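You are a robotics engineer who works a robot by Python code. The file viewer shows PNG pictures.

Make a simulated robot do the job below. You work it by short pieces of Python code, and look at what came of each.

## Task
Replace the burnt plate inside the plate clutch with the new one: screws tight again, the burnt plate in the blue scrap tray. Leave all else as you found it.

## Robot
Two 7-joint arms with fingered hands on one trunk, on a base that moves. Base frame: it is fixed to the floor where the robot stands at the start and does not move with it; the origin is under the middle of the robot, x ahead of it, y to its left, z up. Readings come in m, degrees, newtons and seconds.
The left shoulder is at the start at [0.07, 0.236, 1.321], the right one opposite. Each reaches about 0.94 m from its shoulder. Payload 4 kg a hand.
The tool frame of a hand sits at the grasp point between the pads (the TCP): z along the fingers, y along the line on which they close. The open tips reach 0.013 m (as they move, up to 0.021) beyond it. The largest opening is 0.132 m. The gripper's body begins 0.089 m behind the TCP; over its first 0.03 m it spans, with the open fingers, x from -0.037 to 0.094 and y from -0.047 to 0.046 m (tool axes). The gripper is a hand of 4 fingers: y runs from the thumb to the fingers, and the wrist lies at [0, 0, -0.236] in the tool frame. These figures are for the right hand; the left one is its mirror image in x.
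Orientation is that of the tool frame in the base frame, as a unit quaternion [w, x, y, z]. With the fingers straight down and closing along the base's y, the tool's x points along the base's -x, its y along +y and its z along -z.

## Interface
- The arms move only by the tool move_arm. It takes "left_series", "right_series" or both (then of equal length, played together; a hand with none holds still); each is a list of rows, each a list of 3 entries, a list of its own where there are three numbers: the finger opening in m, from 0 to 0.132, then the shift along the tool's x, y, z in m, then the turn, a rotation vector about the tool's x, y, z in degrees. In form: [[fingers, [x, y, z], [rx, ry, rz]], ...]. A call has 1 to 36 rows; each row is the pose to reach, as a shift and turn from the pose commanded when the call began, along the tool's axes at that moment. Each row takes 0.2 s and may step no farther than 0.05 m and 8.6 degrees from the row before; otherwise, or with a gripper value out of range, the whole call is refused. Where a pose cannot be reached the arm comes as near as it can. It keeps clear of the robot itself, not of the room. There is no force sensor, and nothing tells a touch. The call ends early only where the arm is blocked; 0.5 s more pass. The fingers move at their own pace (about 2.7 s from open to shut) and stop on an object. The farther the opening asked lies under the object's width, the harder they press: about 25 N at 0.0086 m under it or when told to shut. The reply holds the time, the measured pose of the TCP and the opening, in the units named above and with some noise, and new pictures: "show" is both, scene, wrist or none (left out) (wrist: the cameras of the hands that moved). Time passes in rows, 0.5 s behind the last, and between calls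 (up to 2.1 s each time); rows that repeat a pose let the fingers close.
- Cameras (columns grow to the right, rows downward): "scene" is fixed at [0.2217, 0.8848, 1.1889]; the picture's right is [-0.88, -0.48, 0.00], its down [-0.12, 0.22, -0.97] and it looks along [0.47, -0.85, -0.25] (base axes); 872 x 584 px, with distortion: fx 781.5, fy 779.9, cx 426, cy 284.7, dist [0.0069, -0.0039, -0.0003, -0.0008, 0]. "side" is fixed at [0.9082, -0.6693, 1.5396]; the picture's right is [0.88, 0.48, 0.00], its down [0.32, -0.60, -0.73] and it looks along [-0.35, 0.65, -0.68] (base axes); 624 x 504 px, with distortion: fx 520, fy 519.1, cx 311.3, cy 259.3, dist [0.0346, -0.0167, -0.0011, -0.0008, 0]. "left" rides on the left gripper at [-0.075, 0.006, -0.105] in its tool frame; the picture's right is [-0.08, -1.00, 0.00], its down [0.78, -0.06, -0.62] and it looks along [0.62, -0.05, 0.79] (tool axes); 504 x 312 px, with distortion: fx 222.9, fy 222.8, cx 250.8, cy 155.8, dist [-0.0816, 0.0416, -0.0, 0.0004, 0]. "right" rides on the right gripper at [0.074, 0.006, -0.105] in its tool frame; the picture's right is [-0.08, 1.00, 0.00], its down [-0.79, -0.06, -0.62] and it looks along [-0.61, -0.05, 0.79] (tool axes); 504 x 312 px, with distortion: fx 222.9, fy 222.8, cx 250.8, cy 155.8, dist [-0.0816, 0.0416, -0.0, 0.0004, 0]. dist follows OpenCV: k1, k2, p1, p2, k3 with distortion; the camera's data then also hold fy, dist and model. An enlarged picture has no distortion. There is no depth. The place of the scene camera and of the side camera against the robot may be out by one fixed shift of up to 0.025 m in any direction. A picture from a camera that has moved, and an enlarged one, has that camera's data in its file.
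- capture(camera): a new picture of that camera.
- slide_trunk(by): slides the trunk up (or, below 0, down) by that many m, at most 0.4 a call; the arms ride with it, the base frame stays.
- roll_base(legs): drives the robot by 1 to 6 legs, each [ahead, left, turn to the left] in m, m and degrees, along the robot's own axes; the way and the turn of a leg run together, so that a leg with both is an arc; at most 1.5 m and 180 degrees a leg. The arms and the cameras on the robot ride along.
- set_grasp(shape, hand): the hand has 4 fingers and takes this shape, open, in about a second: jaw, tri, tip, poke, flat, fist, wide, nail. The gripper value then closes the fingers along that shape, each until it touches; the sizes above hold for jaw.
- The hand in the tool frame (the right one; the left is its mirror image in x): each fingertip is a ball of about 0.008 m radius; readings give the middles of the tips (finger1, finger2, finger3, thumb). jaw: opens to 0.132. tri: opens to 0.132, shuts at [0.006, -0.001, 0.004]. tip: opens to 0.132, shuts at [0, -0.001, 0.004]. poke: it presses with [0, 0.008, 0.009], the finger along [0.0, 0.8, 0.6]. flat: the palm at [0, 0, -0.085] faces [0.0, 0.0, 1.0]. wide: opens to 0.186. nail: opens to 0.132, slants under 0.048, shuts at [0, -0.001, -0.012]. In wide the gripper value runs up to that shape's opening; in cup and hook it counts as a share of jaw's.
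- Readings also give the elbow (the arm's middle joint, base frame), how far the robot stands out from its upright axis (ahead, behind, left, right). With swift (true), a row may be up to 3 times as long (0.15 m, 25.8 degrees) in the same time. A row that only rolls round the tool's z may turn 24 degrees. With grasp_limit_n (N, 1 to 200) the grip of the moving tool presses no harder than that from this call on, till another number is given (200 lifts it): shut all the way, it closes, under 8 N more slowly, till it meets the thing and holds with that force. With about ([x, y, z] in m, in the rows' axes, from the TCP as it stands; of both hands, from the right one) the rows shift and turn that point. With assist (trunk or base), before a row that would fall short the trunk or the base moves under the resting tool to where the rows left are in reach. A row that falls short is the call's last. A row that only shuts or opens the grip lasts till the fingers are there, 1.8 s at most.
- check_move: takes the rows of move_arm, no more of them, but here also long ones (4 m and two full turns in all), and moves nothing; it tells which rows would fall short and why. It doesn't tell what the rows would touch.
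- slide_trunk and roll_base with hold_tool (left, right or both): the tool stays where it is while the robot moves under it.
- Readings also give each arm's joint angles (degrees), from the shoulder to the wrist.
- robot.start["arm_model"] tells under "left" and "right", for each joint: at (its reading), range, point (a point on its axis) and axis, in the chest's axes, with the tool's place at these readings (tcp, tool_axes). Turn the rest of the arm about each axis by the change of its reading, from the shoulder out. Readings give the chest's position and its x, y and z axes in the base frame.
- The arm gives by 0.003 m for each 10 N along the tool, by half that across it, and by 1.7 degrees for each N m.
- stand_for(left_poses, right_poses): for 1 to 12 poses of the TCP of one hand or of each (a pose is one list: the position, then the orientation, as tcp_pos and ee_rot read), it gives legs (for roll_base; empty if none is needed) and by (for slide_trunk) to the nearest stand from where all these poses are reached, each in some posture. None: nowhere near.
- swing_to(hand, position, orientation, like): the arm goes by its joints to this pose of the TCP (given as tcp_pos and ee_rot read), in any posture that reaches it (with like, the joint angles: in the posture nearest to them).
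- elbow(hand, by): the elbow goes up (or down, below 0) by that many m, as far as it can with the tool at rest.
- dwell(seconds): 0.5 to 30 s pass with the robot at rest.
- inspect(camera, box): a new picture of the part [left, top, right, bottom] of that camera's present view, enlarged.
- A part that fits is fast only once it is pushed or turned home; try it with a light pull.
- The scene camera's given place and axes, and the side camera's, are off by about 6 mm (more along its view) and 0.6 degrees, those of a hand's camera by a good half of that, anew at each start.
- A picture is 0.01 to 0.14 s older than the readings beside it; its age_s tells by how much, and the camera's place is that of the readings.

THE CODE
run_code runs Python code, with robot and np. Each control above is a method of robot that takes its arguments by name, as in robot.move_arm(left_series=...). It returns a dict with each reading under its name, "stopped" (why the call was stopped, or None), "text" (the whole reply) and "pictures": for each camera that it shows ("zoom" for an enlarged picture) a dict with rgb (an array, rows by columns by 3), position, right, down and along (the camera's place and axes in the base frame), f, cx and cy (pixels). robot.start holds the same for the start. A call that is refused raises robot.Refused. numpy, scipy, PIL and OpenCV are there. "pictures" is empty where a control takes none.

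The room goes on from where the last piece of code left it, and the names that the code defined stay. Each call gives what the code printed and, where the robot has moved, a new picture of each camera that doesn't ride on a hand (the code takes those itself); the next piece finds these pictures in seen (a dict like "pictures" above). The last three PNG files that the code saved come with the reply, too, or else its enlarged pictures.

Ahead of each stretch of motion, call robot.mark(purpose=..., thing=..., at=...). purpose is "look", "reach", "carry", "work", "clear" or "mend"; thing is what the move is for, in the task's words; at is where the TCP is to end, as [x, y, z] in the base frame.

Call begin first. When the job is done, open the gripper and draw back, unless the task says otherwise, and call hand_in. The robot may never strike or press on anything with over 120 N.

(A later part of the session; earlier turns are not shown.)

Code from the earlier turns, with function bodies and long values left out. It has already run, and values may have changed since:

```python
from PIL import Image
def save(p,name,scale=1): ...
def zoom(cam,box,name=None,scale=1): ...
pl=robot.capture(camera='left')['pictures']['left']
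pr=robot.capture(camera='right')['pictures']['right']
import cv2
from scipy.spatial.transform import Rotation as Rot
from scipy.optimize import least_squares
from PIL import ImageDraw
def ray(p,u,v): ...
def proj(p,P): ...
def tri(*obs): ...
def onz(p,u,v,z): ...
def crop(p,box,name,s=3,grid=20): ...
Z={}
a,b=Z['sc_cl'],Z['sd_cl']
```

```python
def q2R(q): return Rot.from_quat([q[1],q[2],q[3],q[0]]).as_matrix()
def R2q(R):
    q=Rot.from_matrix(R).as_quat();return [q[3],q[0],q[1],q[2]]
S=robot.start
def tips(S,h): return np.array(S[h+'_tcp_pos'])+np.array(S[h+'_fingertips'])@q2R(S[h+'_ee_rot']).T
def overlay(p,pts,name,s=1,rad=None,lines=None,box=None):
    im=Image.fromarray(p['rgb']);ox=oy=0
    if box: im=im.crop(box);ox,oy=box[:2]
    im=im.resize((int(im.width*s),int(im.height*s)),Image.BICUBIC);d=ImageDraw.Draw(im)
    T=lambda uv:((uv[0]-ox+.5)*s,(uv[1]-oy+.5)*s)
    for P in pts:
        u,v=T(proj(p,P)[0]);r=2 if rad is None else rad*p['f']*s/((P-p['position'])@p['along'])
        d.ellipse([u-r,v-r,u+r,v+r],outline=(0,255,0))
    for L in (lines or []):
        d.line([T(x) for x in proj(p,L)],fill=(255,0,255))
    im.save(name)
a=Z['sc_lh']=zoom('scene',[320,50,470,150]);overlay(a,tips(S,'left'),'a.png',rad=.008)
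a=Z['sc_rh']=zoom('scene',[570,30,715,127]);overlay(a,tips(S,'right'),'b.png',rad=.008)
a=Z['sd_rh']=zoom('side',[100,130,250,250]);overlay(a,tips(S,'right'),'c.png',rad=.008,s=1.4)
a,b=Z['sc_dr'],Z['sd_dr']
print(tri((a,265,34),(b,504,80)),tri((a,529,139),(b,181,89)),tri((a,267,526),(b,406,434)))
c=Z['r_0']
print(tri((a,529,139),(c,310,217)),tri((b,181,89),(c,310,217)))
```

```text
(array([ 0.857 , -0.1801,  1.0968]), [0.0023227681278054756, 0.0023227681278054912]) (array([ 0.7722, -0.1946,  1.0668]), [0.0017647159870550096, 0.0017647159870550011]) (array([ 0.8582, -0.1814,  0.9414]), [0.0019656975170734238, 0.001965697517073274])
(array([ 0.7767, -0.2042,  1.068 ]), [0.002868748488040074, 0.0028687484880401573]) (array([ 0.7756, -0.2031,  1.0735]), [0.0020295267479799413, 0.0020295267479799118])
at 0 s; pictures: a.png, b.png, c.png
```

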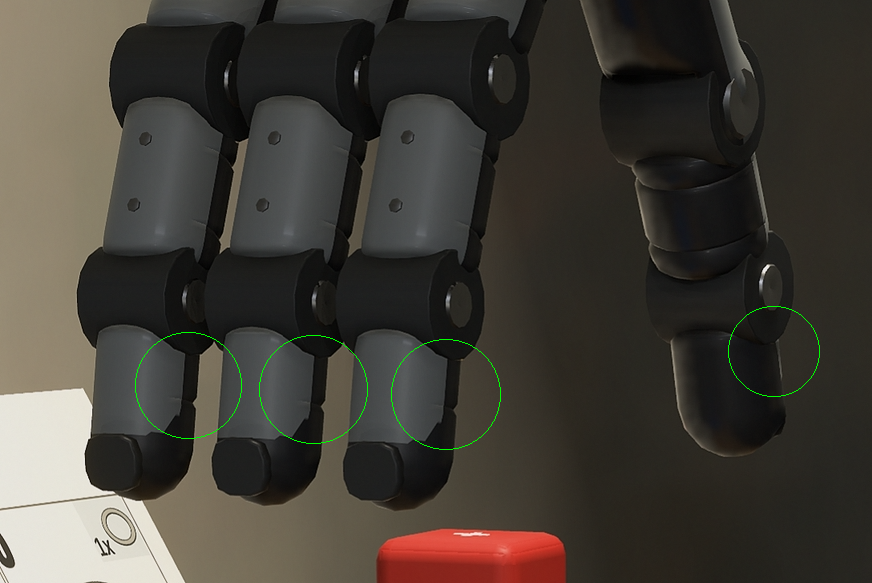

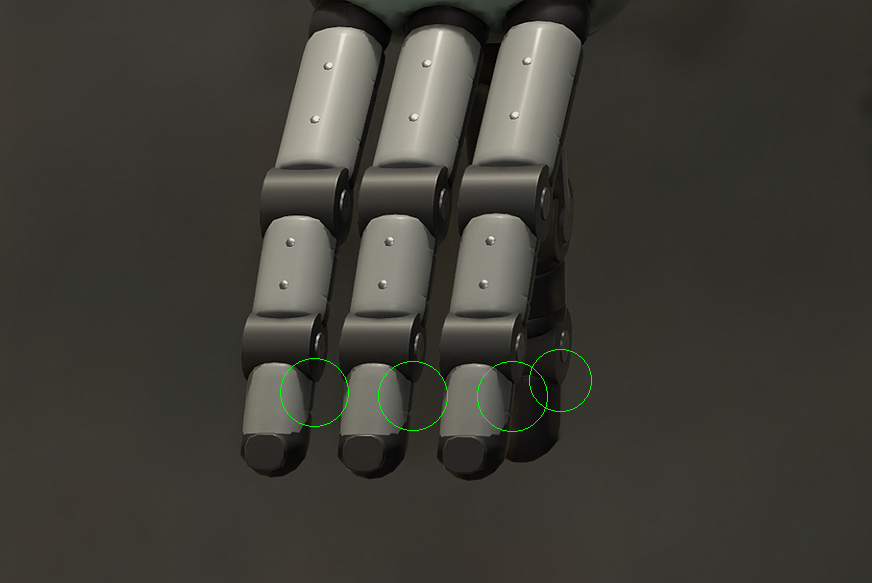

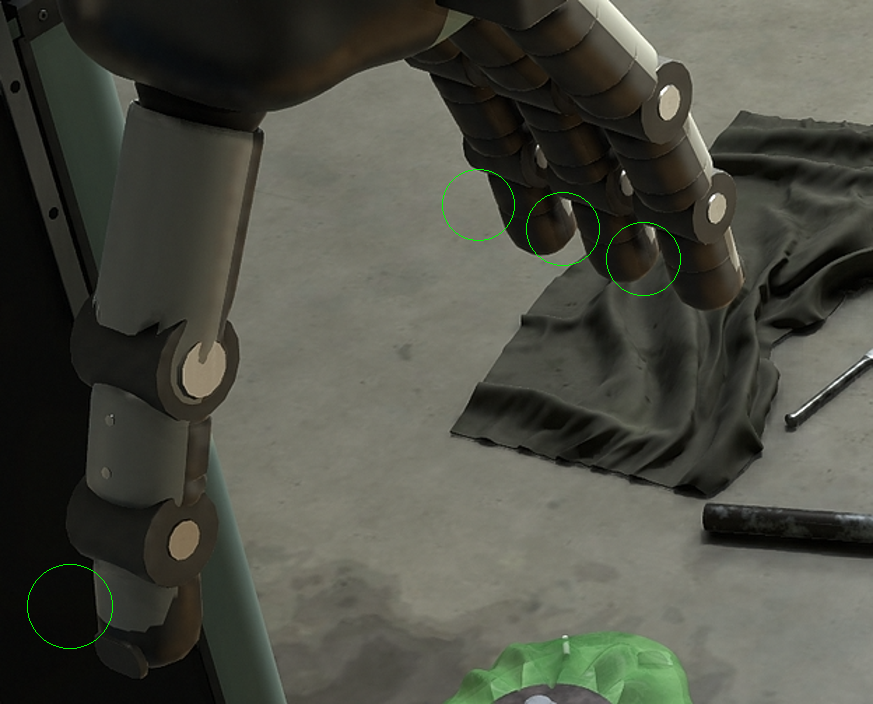

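```python
import time
t=time.time()
rs=[robot.capture(camera='right') for i in range(8)]
print(time.time()-t, rs[0].keys()); print(rs[0]['text'])
for r in rs: print(r.get('time_s'),r.get('right_tcp_pos'),r.get('right_ee_rot'),r['pictures']['right']['position'],r['pictures']['right']['along'])
zoom('right',[285,200,369,290],'a.png',2)
zoom('side',[425,310,495,370],'b.png',1.5)
zoom('scene',[370,180,440,245],'c.png',1.2)
```

```text
2.0663905143737793 dict_keys(['stopped', 'text', 'taken', 'pictures'])
taken
None None None [ 0.4316 -0.3031  1.2778] [ 0.6155 -0.0478 -0.7867]
None None None [ 0.4316 -0.3031  1.2778] [ 0.6155 -0.0478 -0.7867]
None None None [ 0.4316 -0.3031  1.2778] [ 0.6155 -0.0478 -0.7867]
None None None [ 0.4316 -0.3031  1.2778] [ 0.6155 -0.0478 -0.7867]
None None None [ 0.4316 -0.3031  1.2778] [ 0.6155 -0.0478 -0.7867]
None None None [ 0.4316 -0.3031  1.2778] [ 0.6155 -0.0478 -0.7867]
None None None [ 0.4316 -0.3031  1.2778] [ 0.6155 -0.0478 -0.7867]
None None None [ 0.4316 -0.3031  1.2778] [ 0.6155 -0.0478 -0.7867]
at 0 s; pictures: a.png, b.png, c.png
```

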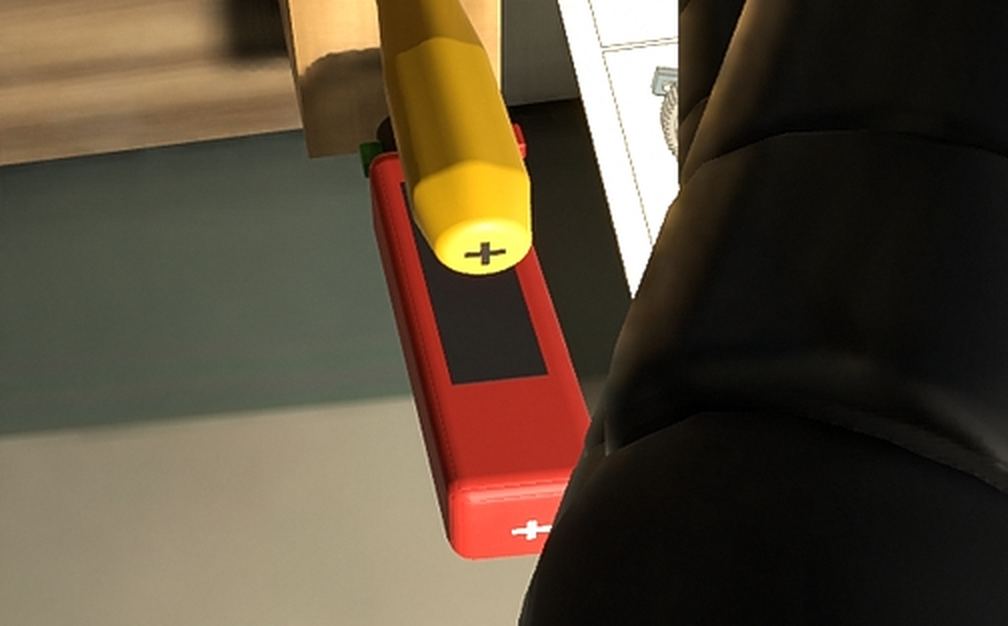

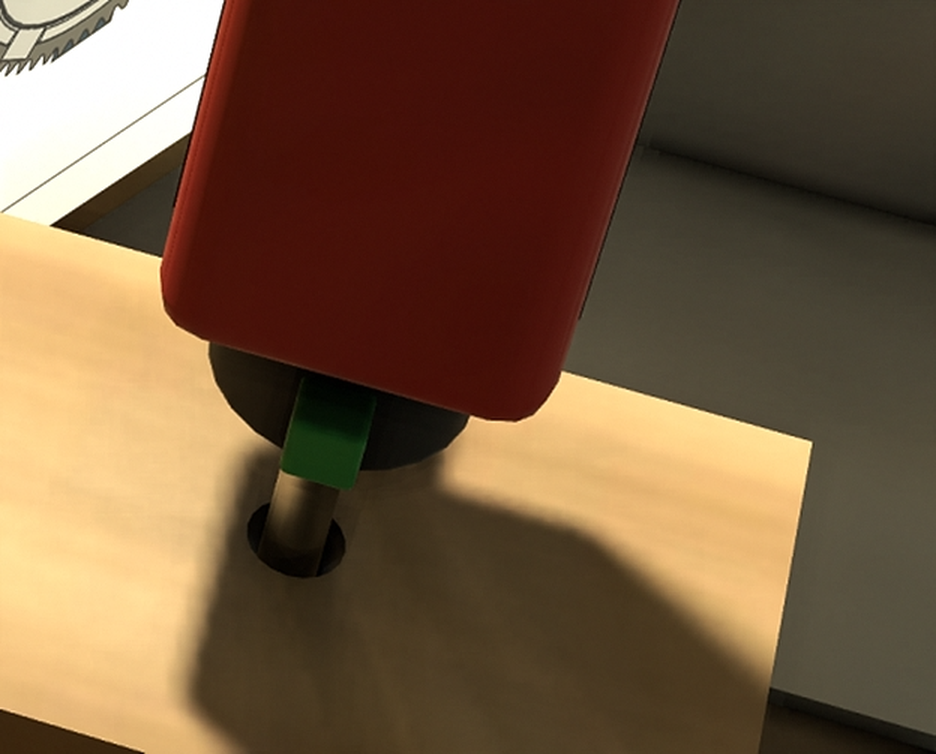

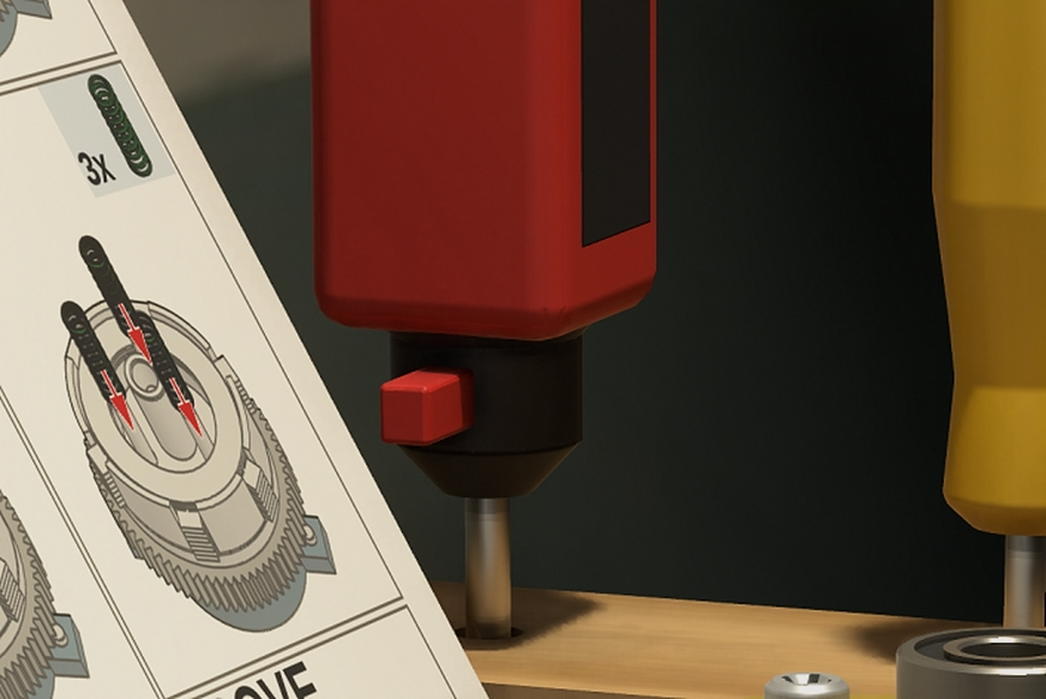

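```python
Z['sd_np']=zoom('side',[275,368,385,460],'a.png')
Z['sd_far']=zoom('side',[385,80,590,250],'b.png')
Z['sc_tray']=zoom('scene',[10,330,330,540],'c.png')
```

```text
at 0 s; pictures: a.png, b.png, c.png
```

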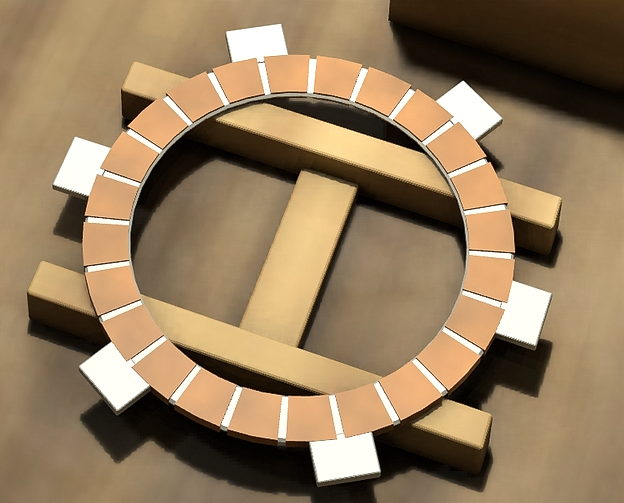

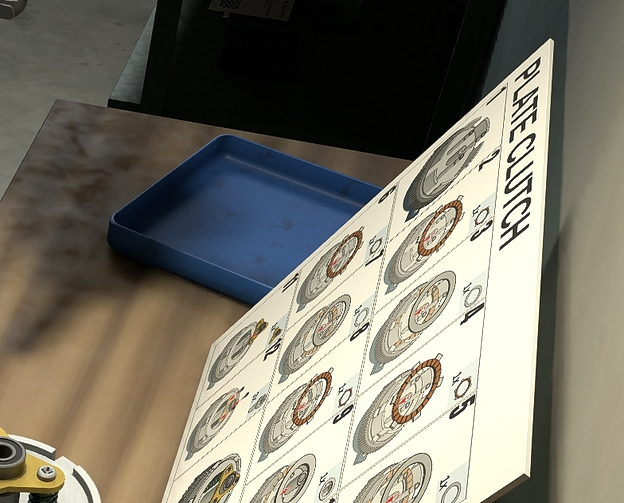

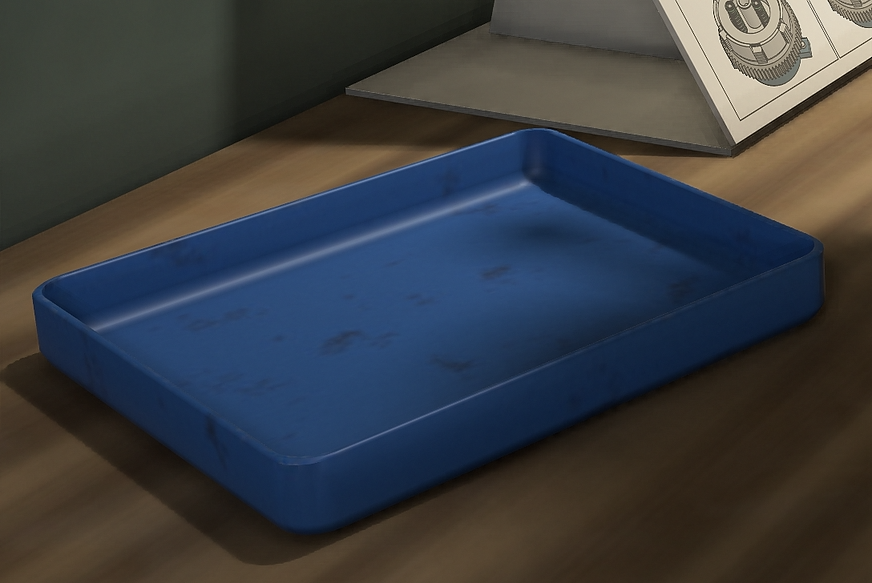

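```python
Z['r_np']=zoom('right',[210,120,335,198],'a.png')
Z['l_cl']=zoom('left',[385,0,504,74],'b.png')
Z['sd_blk']=zoom('side',[335,295,495,420],'c.png')
```

```text
at 0 s; pictures: a.png, b.png, c.png
```

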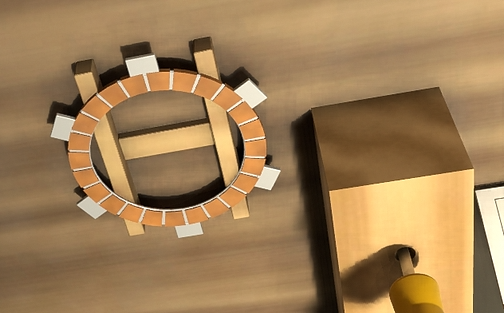

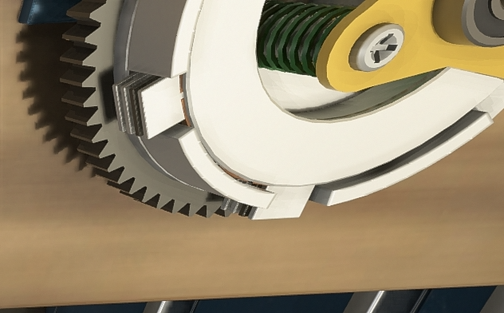

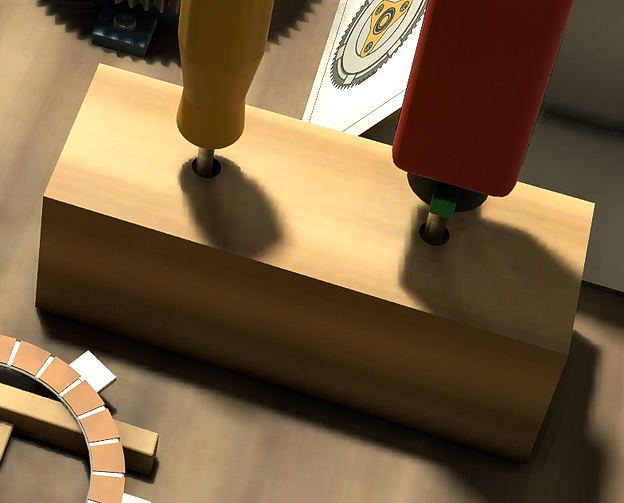

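```python
Z['sc0']=robot.start['pictures']['scene'];Z['sd0']=robot.start['pictures']['side'];Z['l0']=pl;Z['r0']=pr
def camof(k): return {'sc':'scene','sd':'side','l':'left','r':'right'}[k.split('_')[0].rstrip('0123456789')]
CAL={c:np.zeros(6) for c in ['scene','side','left','right']}
def cal(p,cam,C=None):
    c=(C or CAL)[cam];q=dict(p)
    A=np.c_[p['right'],p['down'],p['along']]
    U,_,Vt=np.linalg.svd(A);A=U@Vt
    q['position']=np.array(p['position'])+(c[3:] if cam in('scene','side') else A@c[3:])
    A=A@Rot.from_rotvec(c[:3]).as_matrix()
    q['right'],q['down'],q['along']=A.T
    return q
def P_(k): return cal(Z[k],camof(k))
OBS=[]
def add(k,sig=1.0,**kw):
    for n,uv in kw.items(): OBS.append((k,n,uv[0],uv[1],sig))
add('sc_cl',1.5,sA=(321,93),sB=(455,126),sC=(524,87),brg=(433,73),bt_mm=(667,79),bt_mp=(588,128))
add('sd_cl',1.5,sA=(414,146),sB=(296,63),sC=(250,162),brg=(322,105),yt=(405,359))
add('l_cl',2,sB=(381,46))
add('sc_dr',1.5,rt=(265,34),yt=(529,139),rh=(267,526))
add('sd_dr',1.5,rt=(504,80),yt=(181,89),rh=(406,434),yh=(147,360))
add('r_0',1,yt=(310,217),rt=(322,288))
add('sd_blk',1.5,bt_mp=(101,64),bt_mm=(44,196),bb_mm=(36,305))
add('r_np',1.5,bt_mm=(329,191),bt_mp=(474,168),bb_mm=(311,108),yh=(406,255))
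add('sd_np',1.5,t1a=(226,32),t1b=(281,24),t2a=(463,81),t2b=(502,119),t3a=(552,292),t3b=(538,346),t4a=(381,473),t4b=(318,484),t5a=(116,411),t5b=(79,369),t6a=(53,186),t6b=(75,137))
add('r_np',1.2,t6a=(125,58),t6b=(156,54),t1a=(249,79),t1b=(268,95),t2a=(281,170),t2b=(270,190),t3a=(203,235),t3b=(178,238),t4a=(94,219),t4b=(77,205),t5a=(51,136),t5b=(55,114))
add('sc_np',2,t1b=(397,279),t1a=(454,277))
add('sd_far',1.5,ptl=(552,40),tcl=(56,100));add('sc0',1,ptl=(147,132),tcr=(597,252));add('l0',1,tcl=(58,88));add('r0',1,tcr=(135,123))
KN={}
for h in('left','right'):
    for i,P in enumerate(tips(S,h)): KN[f'{h}{i}']=(P,0.0015)
add('sc_lh',4,left0=(140,448),left1=(268,451),left2=(398,455),left3=(729,409))
add('sc_rh',3,right2=(276,444),right1=(374,446),right0=(473,447),right3=(531,430))
add('sd_rh',3,right0=(541/1.4,220/1.4),right1=(620/1.4,246/1.4),right2=(708/1.4,274/1.4),right3=(154/1.4,624/1.4))
LEVEL=[['sA','sB','sC'],[f't{i}{c}' for i in range(1,7) for c in 'ab'],['bt_mm','bt_mp','rh','yh'],['tcl','tcr','bb_mm']]
def BA(verbose=True):
    global PT
    names=sorted({o[1] for o in OBS});cams=list(CAL)
    X0=[]
    for n in names:
        X0.append(KN[n][0] if n in KN else tri(*[(P_(o[0]),o[2],o[3]) for o in OBS if o[1]==n])[0])
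    x0=np.r_[np.concatenate([CAL[c] for c in cams]),np.zeros(3),np.ravel(X0)]
    def res(x,det=False):
        C={c:x[6*i:6*i+6] for i,c in enumerate(cams)};sh=x[24:27];X=dict(zip(names,x[27:].reshape(-1,3)))
        pc={k:cal(Z[k],camof(k),C) for k in {o[0] for o in OBS}}
        r=[(proj(pc[k],X[n])[0]-(u,v))/s for k,n,u,v,s in OBS]
        if det: return r
        for n in names:
            if n in KN: r.append((X[n]-KN[n][0])/KN[n][1])
        for c in cams:
            fx=c in('scene','side')
            r.append(C[c][:3]/np.radians(.45 if fx else .25));r.append((C[c][3:]-(sh if fx else 0))/(.005 if fx else .002))
        r.append(sh/.013)
        for L in LEVEL:
            z=np.array([X[n][2] for n in L]);r.append((z-z.mean())/.0004)
        return np.concatenate(r)
    s=least_squares(res,x0,x_scale=1e-3,loss='soft_l1');x=s.x
    for i,c in enumerate(cams): CAL[c]=x[6*i:6*i+6]
    PT=dict(zip(names,x[27:].reshape(-1,3)))
    if verbose:
        print('cost',s.cost)
        for c in cams: print(c,np.degrees(CAL[c][:3]),CAL[c][3:])
        for o,r in zip(OBS,res(x,True)):
            if np.linalg.norm(r)>1.5: print(o,r)
BA()
for n in PT: print(n,PT[n])
```

```text
cost 14.321338980213802
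scene [ 0.1333  0.0777 -0.1438] [-0.0058 -0.0032  0.0078]
side [-0.102   0.002   0.0906] [-0.0076 -0.0099  0.0086]
left [-0.1112  0.4004 -0.0163] [ 0.0021  0.0022 -0.001 ]
right [ 0.1411 -0.1039 -0.1314] [-0.0003 -0.0005 -0.0019]
bb_mm [ 0.7212 -0.2447  0.8816]
brg [ 0.6853 -0.0371  0.9912]
bt_mm [ 0.7214 -0.2448  0.9502]
bt_mp [ 0.7123 -0.1759  0.9503]
left0 [0.6175 0.3026 1.1584]
left1 [0.5945 0.3026 1.1586]
left2 [0.5716 0.303  1.1587]
left3 [0.5949 0.1531 1.159 ]
ptl [0.8823 0.2856 1.1446]
rh [ 0.8528 -0.1922  0.9502]
right0 [ 0.4814 -0.2355  1.168 ]
right1 [ 0.5038 -0.235   1.1679]
right2 [ 0.5273 -0.2356  1.1681]
right3 [ 0.5032 -0.3844  1.1685]
rt [ 0.8519 -0.1909  1.106 ]
sA [ 0.7121 -0.0338  0.9846]
sB [ 0.6688 -0.0156  0.9847]
sC [ 0.6748 -0.0619  0.9847]
t1a [ 0.6884 -0.28    0.8971]
t1b [ 0.7004 -0.2704  0.897 ]
t2a [ 0.7514 -0.2635  0.897 ]
t2b [ 0.7655 -0.2695  0.8971]
t3a [ 0.7973 -0.3096  0.8972]
t3b [ 0.8    -0.3247  0.8971]
t4a [ 0.7803 -0.3729  0.8971]
t4b [ 0.7683 -0.3822  0.8971]
t5a [ 0.7169 -0.3891  0.8971]
t5b [ 0.7032 -0.3841  0.8971]
t6a [ 0.6712 -0.3431  0.8969]
t6b [ 0.6691 -0.3276  0.897 ]
tcl [0.4941 0.5725 0.8817]
tcr [ 0.6359 -0.561   0.8817]
yh [ 0.7689 -0.2036  0.9503]
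yt [ 0.7673 -0.2063  1.0765]
at 0 s; pictures: none, as the robot has not moved
```

```python
C0=(PT['sA']+PT['sB']+PT['sC'])/3; print(C0,[ (np.hypot(*(PT[n]-C0)[:2]),np.degrees(np.arctan2(*(PT[n]-C0)[1::-1]))) for n in('sA','sB','sC')])
def circ(c,r,z,n=96):
    a=np.linspace(0,2*np.pi,n+1);return np.c_[c[0]+r*np.cos(a),c[1]+r*np.sin(a),np.full(n+1,z)]
def pol(P,c=None):
    c=C0 if c is None else c
    d=P-c;return np.round([np.hypot(d[0],d[1])*1000,np.degrees(np.arctan2(d[1],d[0]))%360,P[2]*1000],1)
def oncyl(p,u,v,r,c=None,far=False):
    c=C0 if c is None else c
    o,d=ray(p,u,v);a=d[:2]@d[:2];e=o[:2]-c[:2];b=e@d[:2];cc=e@e-r*r
    t=(-b+(1 if far else -1)*np.sqrt(max(b*b-a*cc,0)))/a;return o+t*d
def tang(p,u,v,c=None):
    c=C0 if c is None else c
    o,d=ray(p,u,v);t=(c[:2]-o[:2])@d[:2]/(d[:2]@d[:2]);return o+t*d
a=P_('sc_cl')
for n,uv in dict(wallL=(163,300),wallR=(702,260),gearL=(124,385),gearR=(739,385),brgL=(371,95),brgR=(495,95),hubL=(373,175),ppL=(192,240),ppR=(677,243),ppiL=(273,240),ppiR=(594,243)).items(): print(n,pol(tang(a,*uv)))
crop(Z['sc_cl'],(420,270,560,420),'a.png',6,10)
crop(Z['sc_cl'],(260,55,580,290),'b.png',4,20)
crop(Z['sd_cl'],(80,130,240,390),'c.png',4,20)
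```

```text
[ 0.6852 -0.0371  0.9846] [(np.float64(0.027047158366515757), np.float64(7.034362027437874)), (np.float64(0.026993085327944852), np.float64(127.36628527062506)), (np.float64(0.026884489166317343), np.float64(-112.8996432756128))]
wallL [ 60.7  30.4 939.1]
wallR [ 60.9 203.7 949.7]
gearL [ 69.6  30.9 919.4]
gearR [ 69.9 203.2 921. ]
brgL [ 13.9  27.8 986.1]
brgR [ 13.8 206.3 986.4]
hubL [ 13.4  27.8 967.8]
ppL [ 54.1  30.1 952.9]
ppR [ 55.2 204.  953.4]
ppiL [ 35.8  29.1 952.8]
ppiR [ 36.6 205.  952.8]
at 0 s; pictures: a.png, b.png, c.png
```

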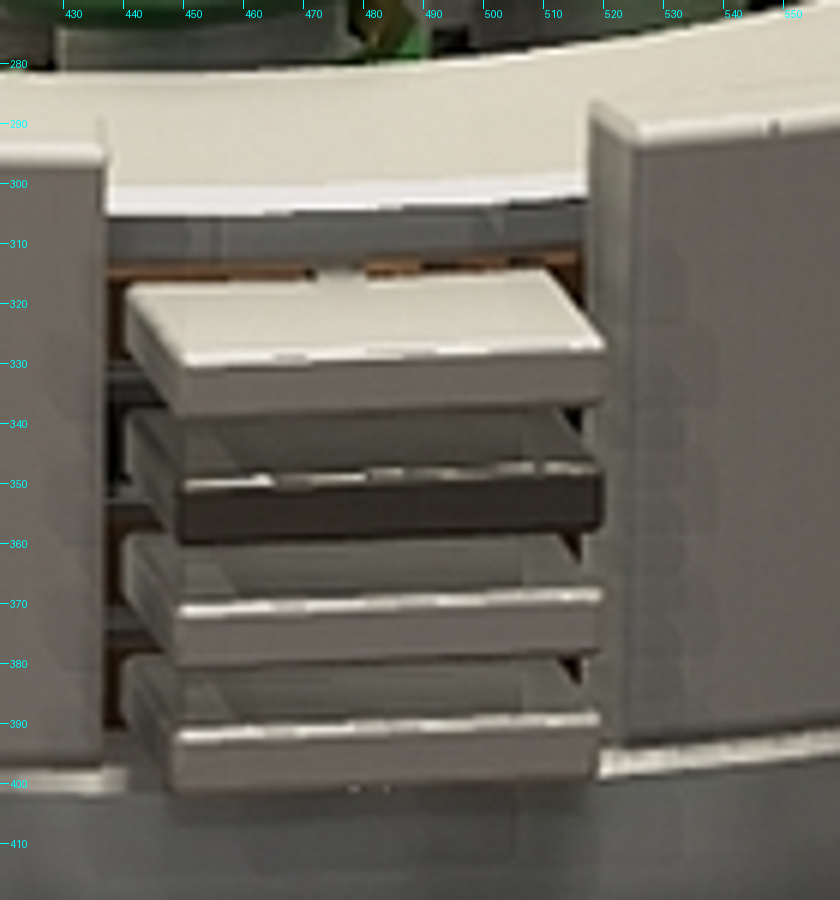

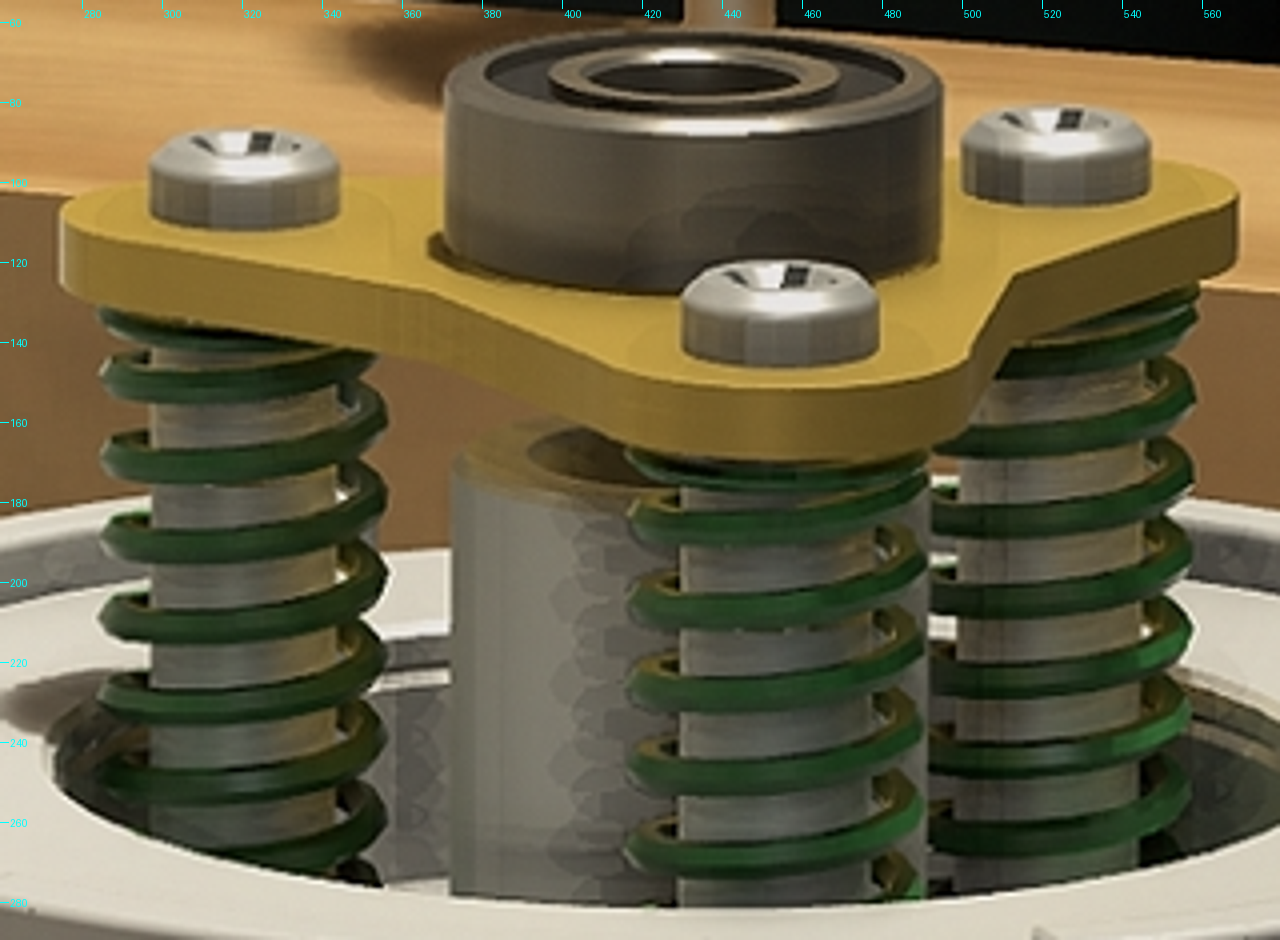

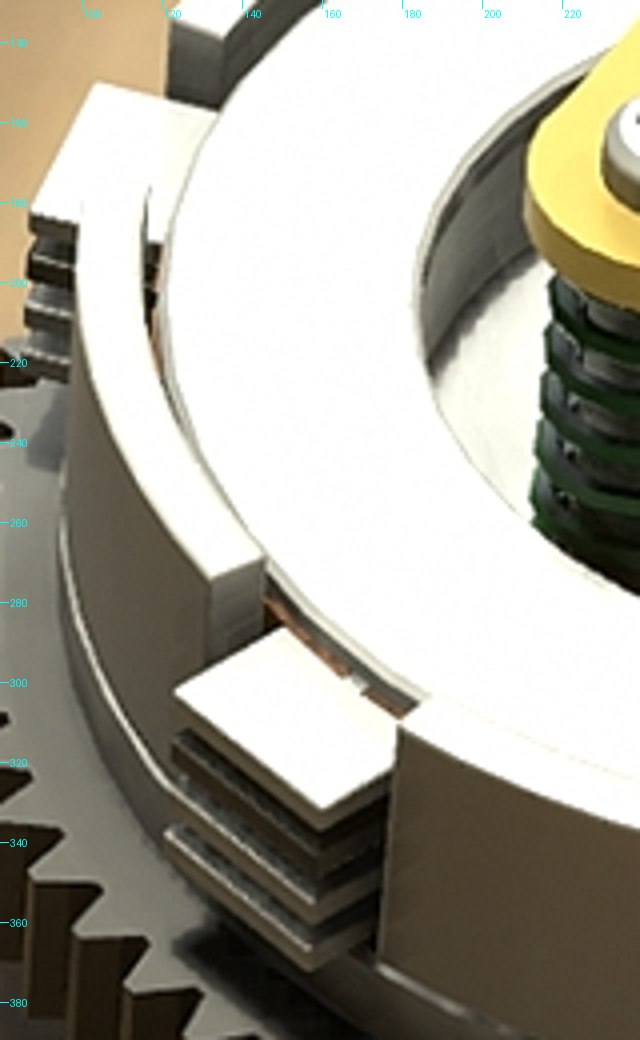

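```python
a=P_('sc_cl');b=P_('sd_cl')
for n,(u,v,r) in dict(tab4tl=(449,329,.0655),tab4tr=(520,326,.0655),tab4bl=(449,339,.0655),tab3tl=(449,349.5,.0655),tab3bl=(449,360,.0655),tab2tl=(448,370,.0655),tab1tl=(448,391,.0655),tab1bl=(448,401,.0655),
   slotL=(436.5,295,.0608),slotR=(525,291.5,.0608),slotRin=(517.5,286.5,.0568),wallbot=(430,397,.0608),pptop=(470,303,.055),ppbot=(470,312.5,.055),st3top=(438,331,.055),st3bot=(438,336,.055),st2top=(438,353,.055)).items(): print(n,pol(oncyl(a,u,v,r)))
B=PT['sB']
print('head top,bot',pol(oncyl(a,454,133,.0052,B)),pol(oncyl(a,454,146,.0052,B)),'lifter top,bot',pol(oncyl(a,454,151.5,.010,B)),pol(oncyl(a,454,169.5,.010,B)))
print('headR',pol(tang(a,429.5,138,B),B),pol(tang(a,479,138,B),B),'post',pol(tang(a,429.5,215,B),B),pol(tang(a,477,215,B),B),'spring',pol(tang(a,416.5,226,B),B),pol(tang(a,490.5,216,B),B))
print('brg',pol(oncyl(a,433,87,.0139)),pol(oncyl(a,425,128,.0139)),'hubtop',pol(tang(a,373,171)),pol(tang(a,391,169)))
for n,uv in dict(c1=(123,302),c2=(160,332),c3=(150.5,286.5),c4=(104,150),c5=(87,182)).items(): print(n,pol(onz(b,*uv,.9493)))
print('floor edge',pol(oncyl(b,205,194,.036,far=True)),pol(oncyl(b,205,161,.036,far=True)),'hub bottom',pol(oncyl(b,315,281,.0134)))
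n_=P_('sd_np');NP=np.mean([PT[f't{i}{c}'] for i in range(1,7) for c in 'ab'],0);print(NP,[pol((PT[f't{i}a']+PT[f't{i}b'])/2,NP) for i in range(1,7)])
for uv in [(83,240),(514,255),(131,240),(467,255)]: print(pol(onz(n_,*uv,NP[2]+.0006),NP))
print('rail',[onz(n_,*uv,NP[2]-.0028) for uv in [(135,62),(121,91),(562,197),(554,229),(42,261),(28,291),(492,414),(484,449)]])
```

```text
tab4tl [ 65.5 120.5 948.9]
tab4tr [ 65.5 133.9 949. ]
tab4bl [ 65.5 120.5 946.7]
tab3tl [ 65.5 120.5 944.4]
tab3bl [ 65.5 120.5 942.1]
tab2tl [ 65.5 120.4 939.9]
tab1tl [ 65.5 120.4 935.2]
tab1bl [ 65.5 120.4 933. ]
slotL [ 60.8 118.1 955.2]
slotR [ 60.8 136.3 955.3]
slotRin [ 56.8 136.1 955.5]
wallbot [ 60.8 117.1 932.6]
pptop [ 55.  125.8 951.9]
ppbot [ 55.  125.8 949.8]
st3top [ 55.  118.7 945.8]
st3bot [ 55.  118.7 944.6]
st2top [ 55.  118.7 940.9]
head top,bot [ 32.1 125.3 984.3] [ 32.1 125.4 981.4] lifter top,bot [ 36.8 124.3 981.2] [ 36.9 124.3 977.2]
headR [  5.6  27.1 982. ] [  5.3 206.5 982.1] post [  5.4  27.1 964.7] [  5.  206.5 964.9] spring [  8.2  27.3 962.2] [  8.  206.3 964.7]
brg [ 13.9 116.7 990.8] [ 13.9 109.8 981.5] hubtop [ 13.4  27.8 968.7] [  9.3  27.6 969.2]
c1 [ 65.9 241.2 949.3]
c2 [ 66.1 254.7 949.3]
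c3 [ 55.7 240.3 949.3]
c4 [ 64.7 181.3 949.3]
c5 [ 65.  194.9 949.3]
floor edge [ 36.  168.2 937.5] [ 36.  170.7 951.5] hub bottom [ 13.4 305.6 936.4]
[ 0.7343 -0.3264  0.8971] [array([ 64.9, 128. , 897. ]), array([ 64.6,  68.1, 897.1]), array([ 65. ,   8.2, 897.1]), array([ 64.9, 308. , 897.1]), array([ 65. , 248. , 897.1]), array([ 64.8, 187.9, 897. ])]
[ 55.  209.2 897.7]
[ 54.7  23.2 897.7]
[ 42.7 209.5 897.7]
[ 42.9  21.7 897.7]
rail [array([ 0.6705, -0.2985,  0.8943]), array([ 0.6717, -0.3082,  0.8943]), array([ 0.7882, -0.2816,  0.8943]), array([ 0.7901, -0.2912,  0.8943]), array([ 0.6791, -0.3617,  0.8943]), array([ 0.6803, -0.3706,  0.8943]), array([ 0.797 , -0.345 ,  0.8943]), array([ 0.799 , -0.3541,  0.8943])]
at 0 s; pictures: none, as the robot has not moved
```

```python
TH=np.radians(7.15);U=np.array([np.cos(TH),np.sin(TH),0]);V=np.array([-np.sin(TH),np.cos(TH),0]);ZZ=np.array([0,0,1.]);ZT=0.8817
Z['sc_pin']=zoom('scene',[335,160,480,257]);Z['sd_pin']=zoom('side',[410,290,514,374]);Z['sd_rtop']=zoom('side',[420,250,524,334])
crop(Z['sc_pin'],(270,240,520,500),'a.png',4,20);crop(Z['sd_pin'],(130,200,400,440),'b.png',4,20);crop(Z['sd_rtop'],(160,50,440,290),'c.png',4,20)
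AM=robot.start['arm_model']
def fk(h,q):
    m=AM[h];R=np.eye(3);t=np.zeros(3);el=None
    for i in range(7):
        ax=np.array(m['axis'][i]);ax=ax/np.linalg.norm(ax);p=np.array(m['point'][i])
        if i==3: el=R@p+t
        Ri=Rot.from_rotvec(ax*np.radians(q[i]-m['at'][i])).as_matrix()
        t=t+R@(p-Ri@p);R=R@Ri
    return R@np.array(m['tcp'])+t,R@np.array(m['tool_axes']).T,el
def Rd(yaw): # fingers down; yaw 0 = start orientation
    return Rot.from_euler('z',yaw,degrees=True).as_matrix()@np.diag([-1.,1,-1])
def ik(h,P,R,chest,q0):
    lo,hi=np.array(AM[h]['range']).T
    def f(q):
        p,r,_=fk(h,q);return np.r_[(p+chest-P)*1000,Rot.from_matrix(r@R.T).as_rotvec()*200,(q-q0)*.003]
    s=least_squares(f,np.clip(q0,lo+2.1,hi-2.1),bounds=(lo+2,hi-2));return s.x,np.linalg.norm(s.fun[:6])
for ch in ([.16,0,1.32],[.19,0,1.32],[.19,0,1.42]):
  print(ch)
  for h,P,y in [('right',[.852,-.192,1.05],7),('right',[.852,-.192,1.14],7),('right',[.712,-.034,1.13],7),('right',[.734,-.326,.9],7),('right',[.685,-.037,.95],37),('left',[.685,-.037,.95],37),('left',[.685,-.037,.95],-143),('left',[.685,-.037,1.05],-83),('left',[.66,.45,.9],-143),('left',[.64,.15,.9],-83)]:
    q,e=ik(h,np.array(P),Rd(y),np.array(ch),np.array(AM[h]['at']));print(h,P,y,np.round(q),round(e,1))
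```

```text
[0.16, 0, 1.32]
right [0.852, -0.192, 1.05] 7 [-64. 145.  53.  87. -52.  18.  48.] 75.2
right [0.852, -0.192, 1.14] 7 [-64. 145.  67.  82. -69.  19.  42.] 68.6
right [0.712, -0.034, 1.13] 7 [-64. 145.  75. 109. -64.  17.  71.] 79.0
right [0.734, -0.326, 0.9] 7 [-64. 145.  24.  95. -33.  16.  50.] 27.9
right [0.685, -0.037, 0.95] 37 [-64. 145.  47. 117. -36.   4.  41.] 107.6
left [0.685, -0.037, 0.95] 37 [  95.    1. -108.   78.  -73.    8.  -66.] 0.0
left [0.685, -0.037, 0.95] -143 [ 131.  -21. -145.  107.  -21.   10. -170.] 133.1
left [0.685, -0.037, 1.05] -83 [ 122.   -4. -129.   88.  -50.   33. -170.] 0.0
left [0.66, 0.45, 0.9] -143 [  99.   27. -145.  129.  -82.  -47. -170.] 238.0
left [0.64, 0.15, 0.9] -83 [ 113.   12. -145.  109.  -40.    6. -170.] 22.5
[0.19, 0, 1.32]
right [0.852, -0.192, 1.05] 7 [-64. 145.  54.  89. -56.  18.  49.] 60.8
right [0.852, -0.192, 1.14] 7 [-64. 145.  69.  84. -73.  20.  43.] 54.8
right [0.712, -0.034, 1.13] 7 [-64. 145.  76. 112. -66.  17.  74.] 71.1
right [0.734, -0.326, 0.9] 7 [-64. 145.  24.  97. -35.  14.  51.] 14.6
right [0.685, -0.037, 0.95] 37 [-64. 145.  48. 120. -37.   3.  43.] 100.2
left [0.685, -0.037, 0.95] 37 [  95.    3. -108.   85.  -73.    6.  -60.] 0.0
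left [0.685, -0.037, 0.95] -143 [ 133.  -21. -145.  110.  -18.   10. -170.] 122.7
left [0.685, -0.037, 1.05] -83 [ 118.   -0. -120.   93.  -59.   27. -170.] 0.0
left [0.66, 0.45, 0.9] -143 [ 100.   26. -145.  133.  -82.  -44. -170.] 229.4
left [0.64, 0.15, 0.9] -83 [ 114.   14. -145.  114.  -40.    3. -170.] 14.9
[0.19, 0, 1.42]
right [0.852, -0.192, 1.05] 7 [-64. 145.  39.  95. -36.  13.  54.] 87.2
right [0.852, -0.192, 1.14] 7 [-64. 145.  53.  90. -54.  18.  50.] 62.5
right [0.712, -0.034, 1.13] 7 [-64. 145.  60. 115. -50.  10.  74.] 84.0
right [0.734, -0.326, 0.9] 7 [-64. 145.  11. 103. -16.   5.  52.] 81.9
right [0.685, -0.037, 0.95] 37 [-64. 145.  34. 121. -23.  -2.  38.] 150.0
left [0.685, -0.037, 0.95] 37 [  84.    0. -112.   76.  -68.   -1.  -66.] 0.0
left [0.685, -0.037, 0.95] -143 [ 115.  -21. -145.  106.  -31.   -5. -170.] 139.6
left [0.685, -0.037, 1.05] -83 [ 108.   -3. -126.   90.  -53.   18. -170.] 0.0
left [0.66, 0.45, 0.9] -143 [  80.   28. -145.  116.  -82.  -62. -170.] 233.0
left [0.64, 0.15, 0.9] -83 [  98.   11. -145.  104.  -40.   -5. -170.] 27.8
at 0 s; pictures: a.png, b.png, c.png
```

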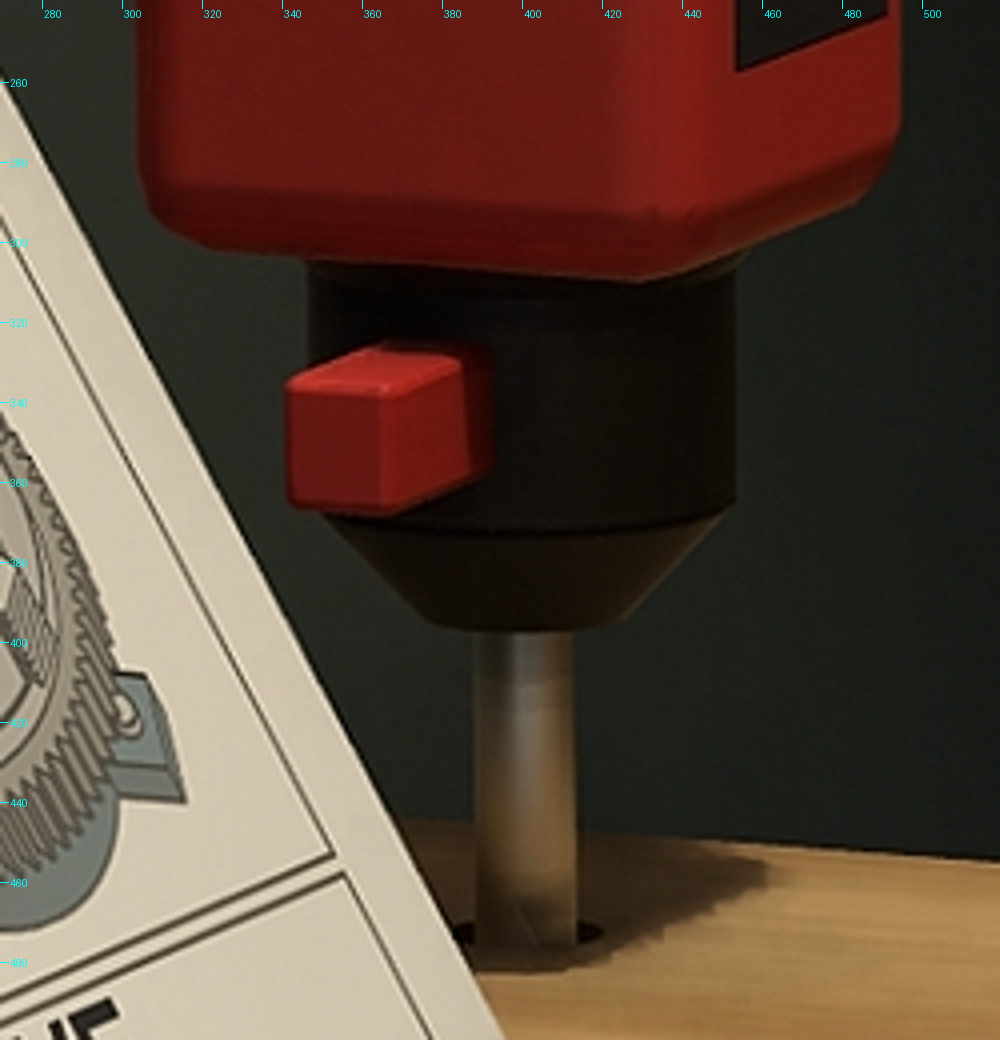

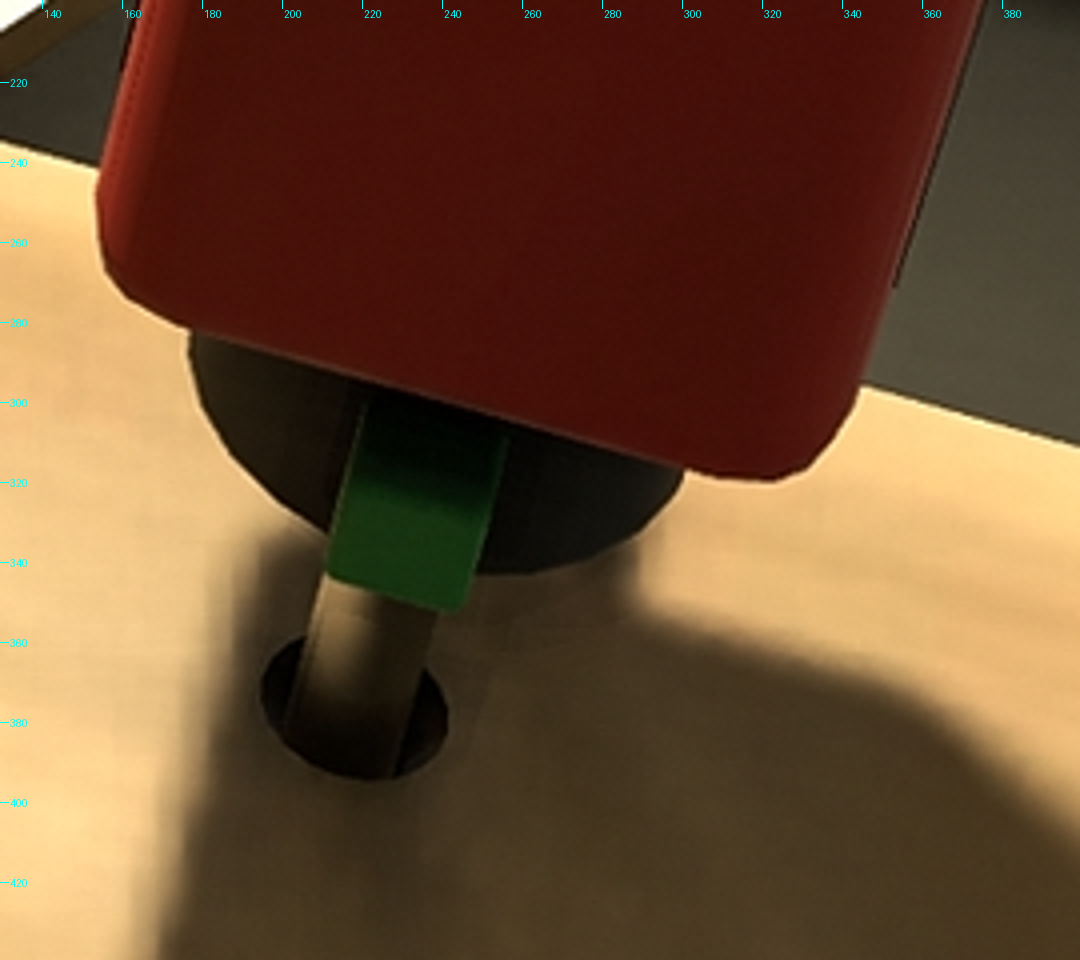

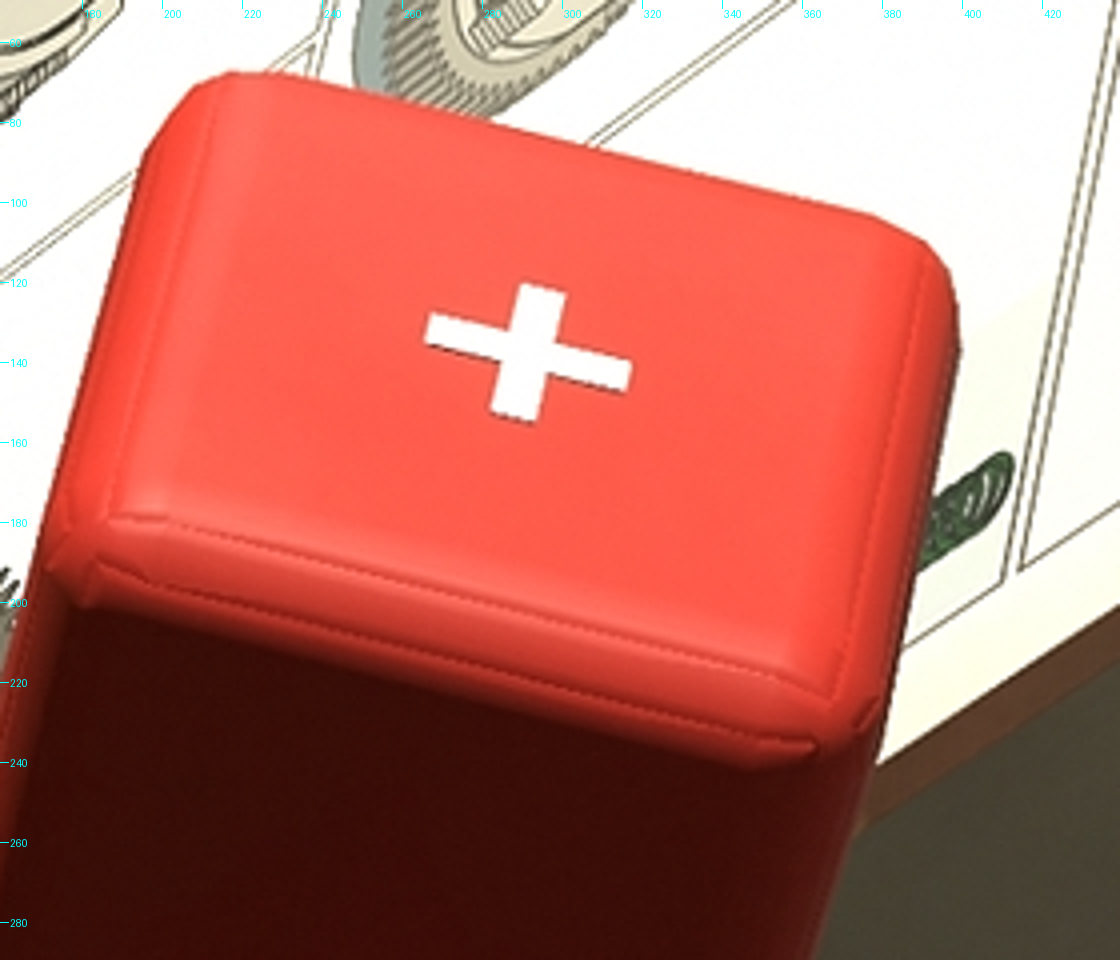

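```python
def onplane(p,u,v,P0,n):
    o,d=ray(p,u,v);return o+d*((P0-o)@n)/(d@n)
RT=PT['rt'];RH=PT['rh']
def dl(P): 
    ax=RH+(RT-RH)*(P[2]-RH[2])/(RT[2]-RH[2]);d=P-ax;return np.round([d@U*1000,d@V*1000,P[2]*1000],1)
a=P_('sc_pin');b=P_('sd_pin');c=P_('sd_rtop')
print('cross',[dl(onz(c,*uv,RT[2])) for uv in [(266,131),(317,143.5),(295,121),(287.5,153.5)]])
print('top',[dl(onz(c,*uv,RT[2]-.003)) for uv in [(183,130),(392,180),(300,85),(270,215)]])
AX=RH+(RT-RH)*.2
print('pin on centre plane',[dl(onplane(a,*uv,AX,U)) for uv in [(353,336.5),(353,368),(377,325)]], [dl(onplane(b,*uv,AX,U)) for uv in [(228,348.5),(231,324)]])
print('nose',pol(tang(a,346,350,AX),AX),pol(tang(a,453,350,AX),AX),'shaft',pol(tang(a,388,440,AX),AX),pol(tang(a,413,440,AX),AX),pol(oncyl(a,400,397,.007,AX),AX),pol(oncyl(a,400,372,.014,AX),AX))
print('body bottom',dl(onplane(a,380,305,AX+V*.014,V)),'pad',dl(onplane(a,453,257,AX-U*.02,U)),dl(onplane(a,491,243,AX-U*.02,U)))
print('hole',[dl(onz(b,*uv,RH[2])) for uv in [(194.5,372),(241.5,380),(222,394)]])
rng=np.random.default_rng(0)
def ikall(h,P,R,ch,n=12):
    lo,hi=np.array(AM[h]['range']).T;mid=(lo+hi)/2;out=[]
    for k in range(n):
        def f(q):
            p,r,_=fk(h,q);return np.r_[(p+ch-P)*1000,Rot.from_matrix(r@R.T).as_rotvec()*200,((q-mid)/(hi-lo)*2)**5*.3]
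        s=least_squares(f,rng.uniform(lo,hi)*.8+.2*mid,bounds=(lo,hi),max_nfev=80)
        if np.linalg.norm(s.fun[:6])<.5 and not any(np.abs(s.x-o).max()<25 for o in out): out.append(s.x)
    return out
for ch in ([.19,0,1.32],[.19,0,1.42]):
  print(ch)
  for h,P,y in [('right',[.852,-.192,1.05],97),('right',[.852,-.192,1.14],97),('right',[.675,-.06,1.13],97),('right',[.734,-.326,.9],97),('right',[.685,-.037,.95],97)]:
    print(h,P,y,[np.round(q).astype(int).tolist() for q in ikall(h,np.array(P),Rd(y),np.array(ch),8)])
```

```text
cross [array([  -5. ,    0.3, 1106. ]), array([   5.3,    0.4, 1106. ]), array([   0.1,    5.4, 1106. ]), array([   0.2,   -4.7, 1106. ])]
top [array([ -20.8,   -2.2, 1103. ]), array([  21.1,   -1.4, 1103. ]), array([  -0.6,   20.1, 1103. ]), array([  -0.3,  -20.2, 1103. ])]
pin on centre plane [array([  0.1,  31. , 992.4]), array([  0. ,  31.3, 984.1]), array([  0.1,  15.4, 993.1])] [array([  0. , -22.7, 987.3]), array([ -0.1,   9. , 958.5])]
nose [ 14.6  31.3 984. ] [ 14.1 210.  983.9] shaft [  3.5  30.8 959.4] [  3.3 210.5 959.3] [  7.  119.1 972.4] [ 14.  120.  980.4]
body bottom [ -0.2  13.8 998.2] pad [ -19.9   10.7 1011.7] [ -19.8  -15.6 1011.9]
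hole [array([ -5.4,  -1.3, 950.2]), array([  5.4,   0.4, 950.2]), array([  1.8,  -5.3, 950.2])]
[0.19, 0, 1.32]
right [0.852, -0.192, 1.05] 97 [[109, 15, -126, 61, -71, 31, -52]]
right [0.852, -0.192, 1.14] 97 [[120, 11, -135, 60, -72, 44, -52], [121, -18, 140, 60, 71, 44, 46]]
right [0.675, -0.06, 1.13] 97 [[128, 16, -117, 105, -65, 31, -10]]
right [0.734, -0.326, 0.9] 97 [[105, -18, 135, 92, 49, 13, 10], [97, 45, -122, 89, -63, 5, -53]]
right [0.685, -0.037, 0.95] 97 [[99, 13, -114, 96, -68, 7, -15]]
[0.19, 0, 1.42]
right [0.852, -0.192, 1.05] 97 [[101, -22, 132, 59, 61, 27, 42], [96, 16, -119, 56, -70, 20, -55], [45, 2, -21, 65, 43, -114, 146]]
right [0.852, -0.192, 1.14] 97 [[108, 15, -127, 61, -69, 31, -51]]
right [0.675, -0.06, 1.13] 97 [[114, 16, -118, 105, -64, 17, -10]]
right [0.734, -0.326, 0.9] 97 [[19, 8, -5, 80, 47, -103, 129], [82, 42, -117, 78, -57, 1, -59], [89, -17, 131, 80, 49, 6, 18]]
right [0.685, -0.037, 0.95] 97 [[81, 13, -107, 86, -71, -7, -25]]
at 0 s; pictures: none, as the robot has not moved
```

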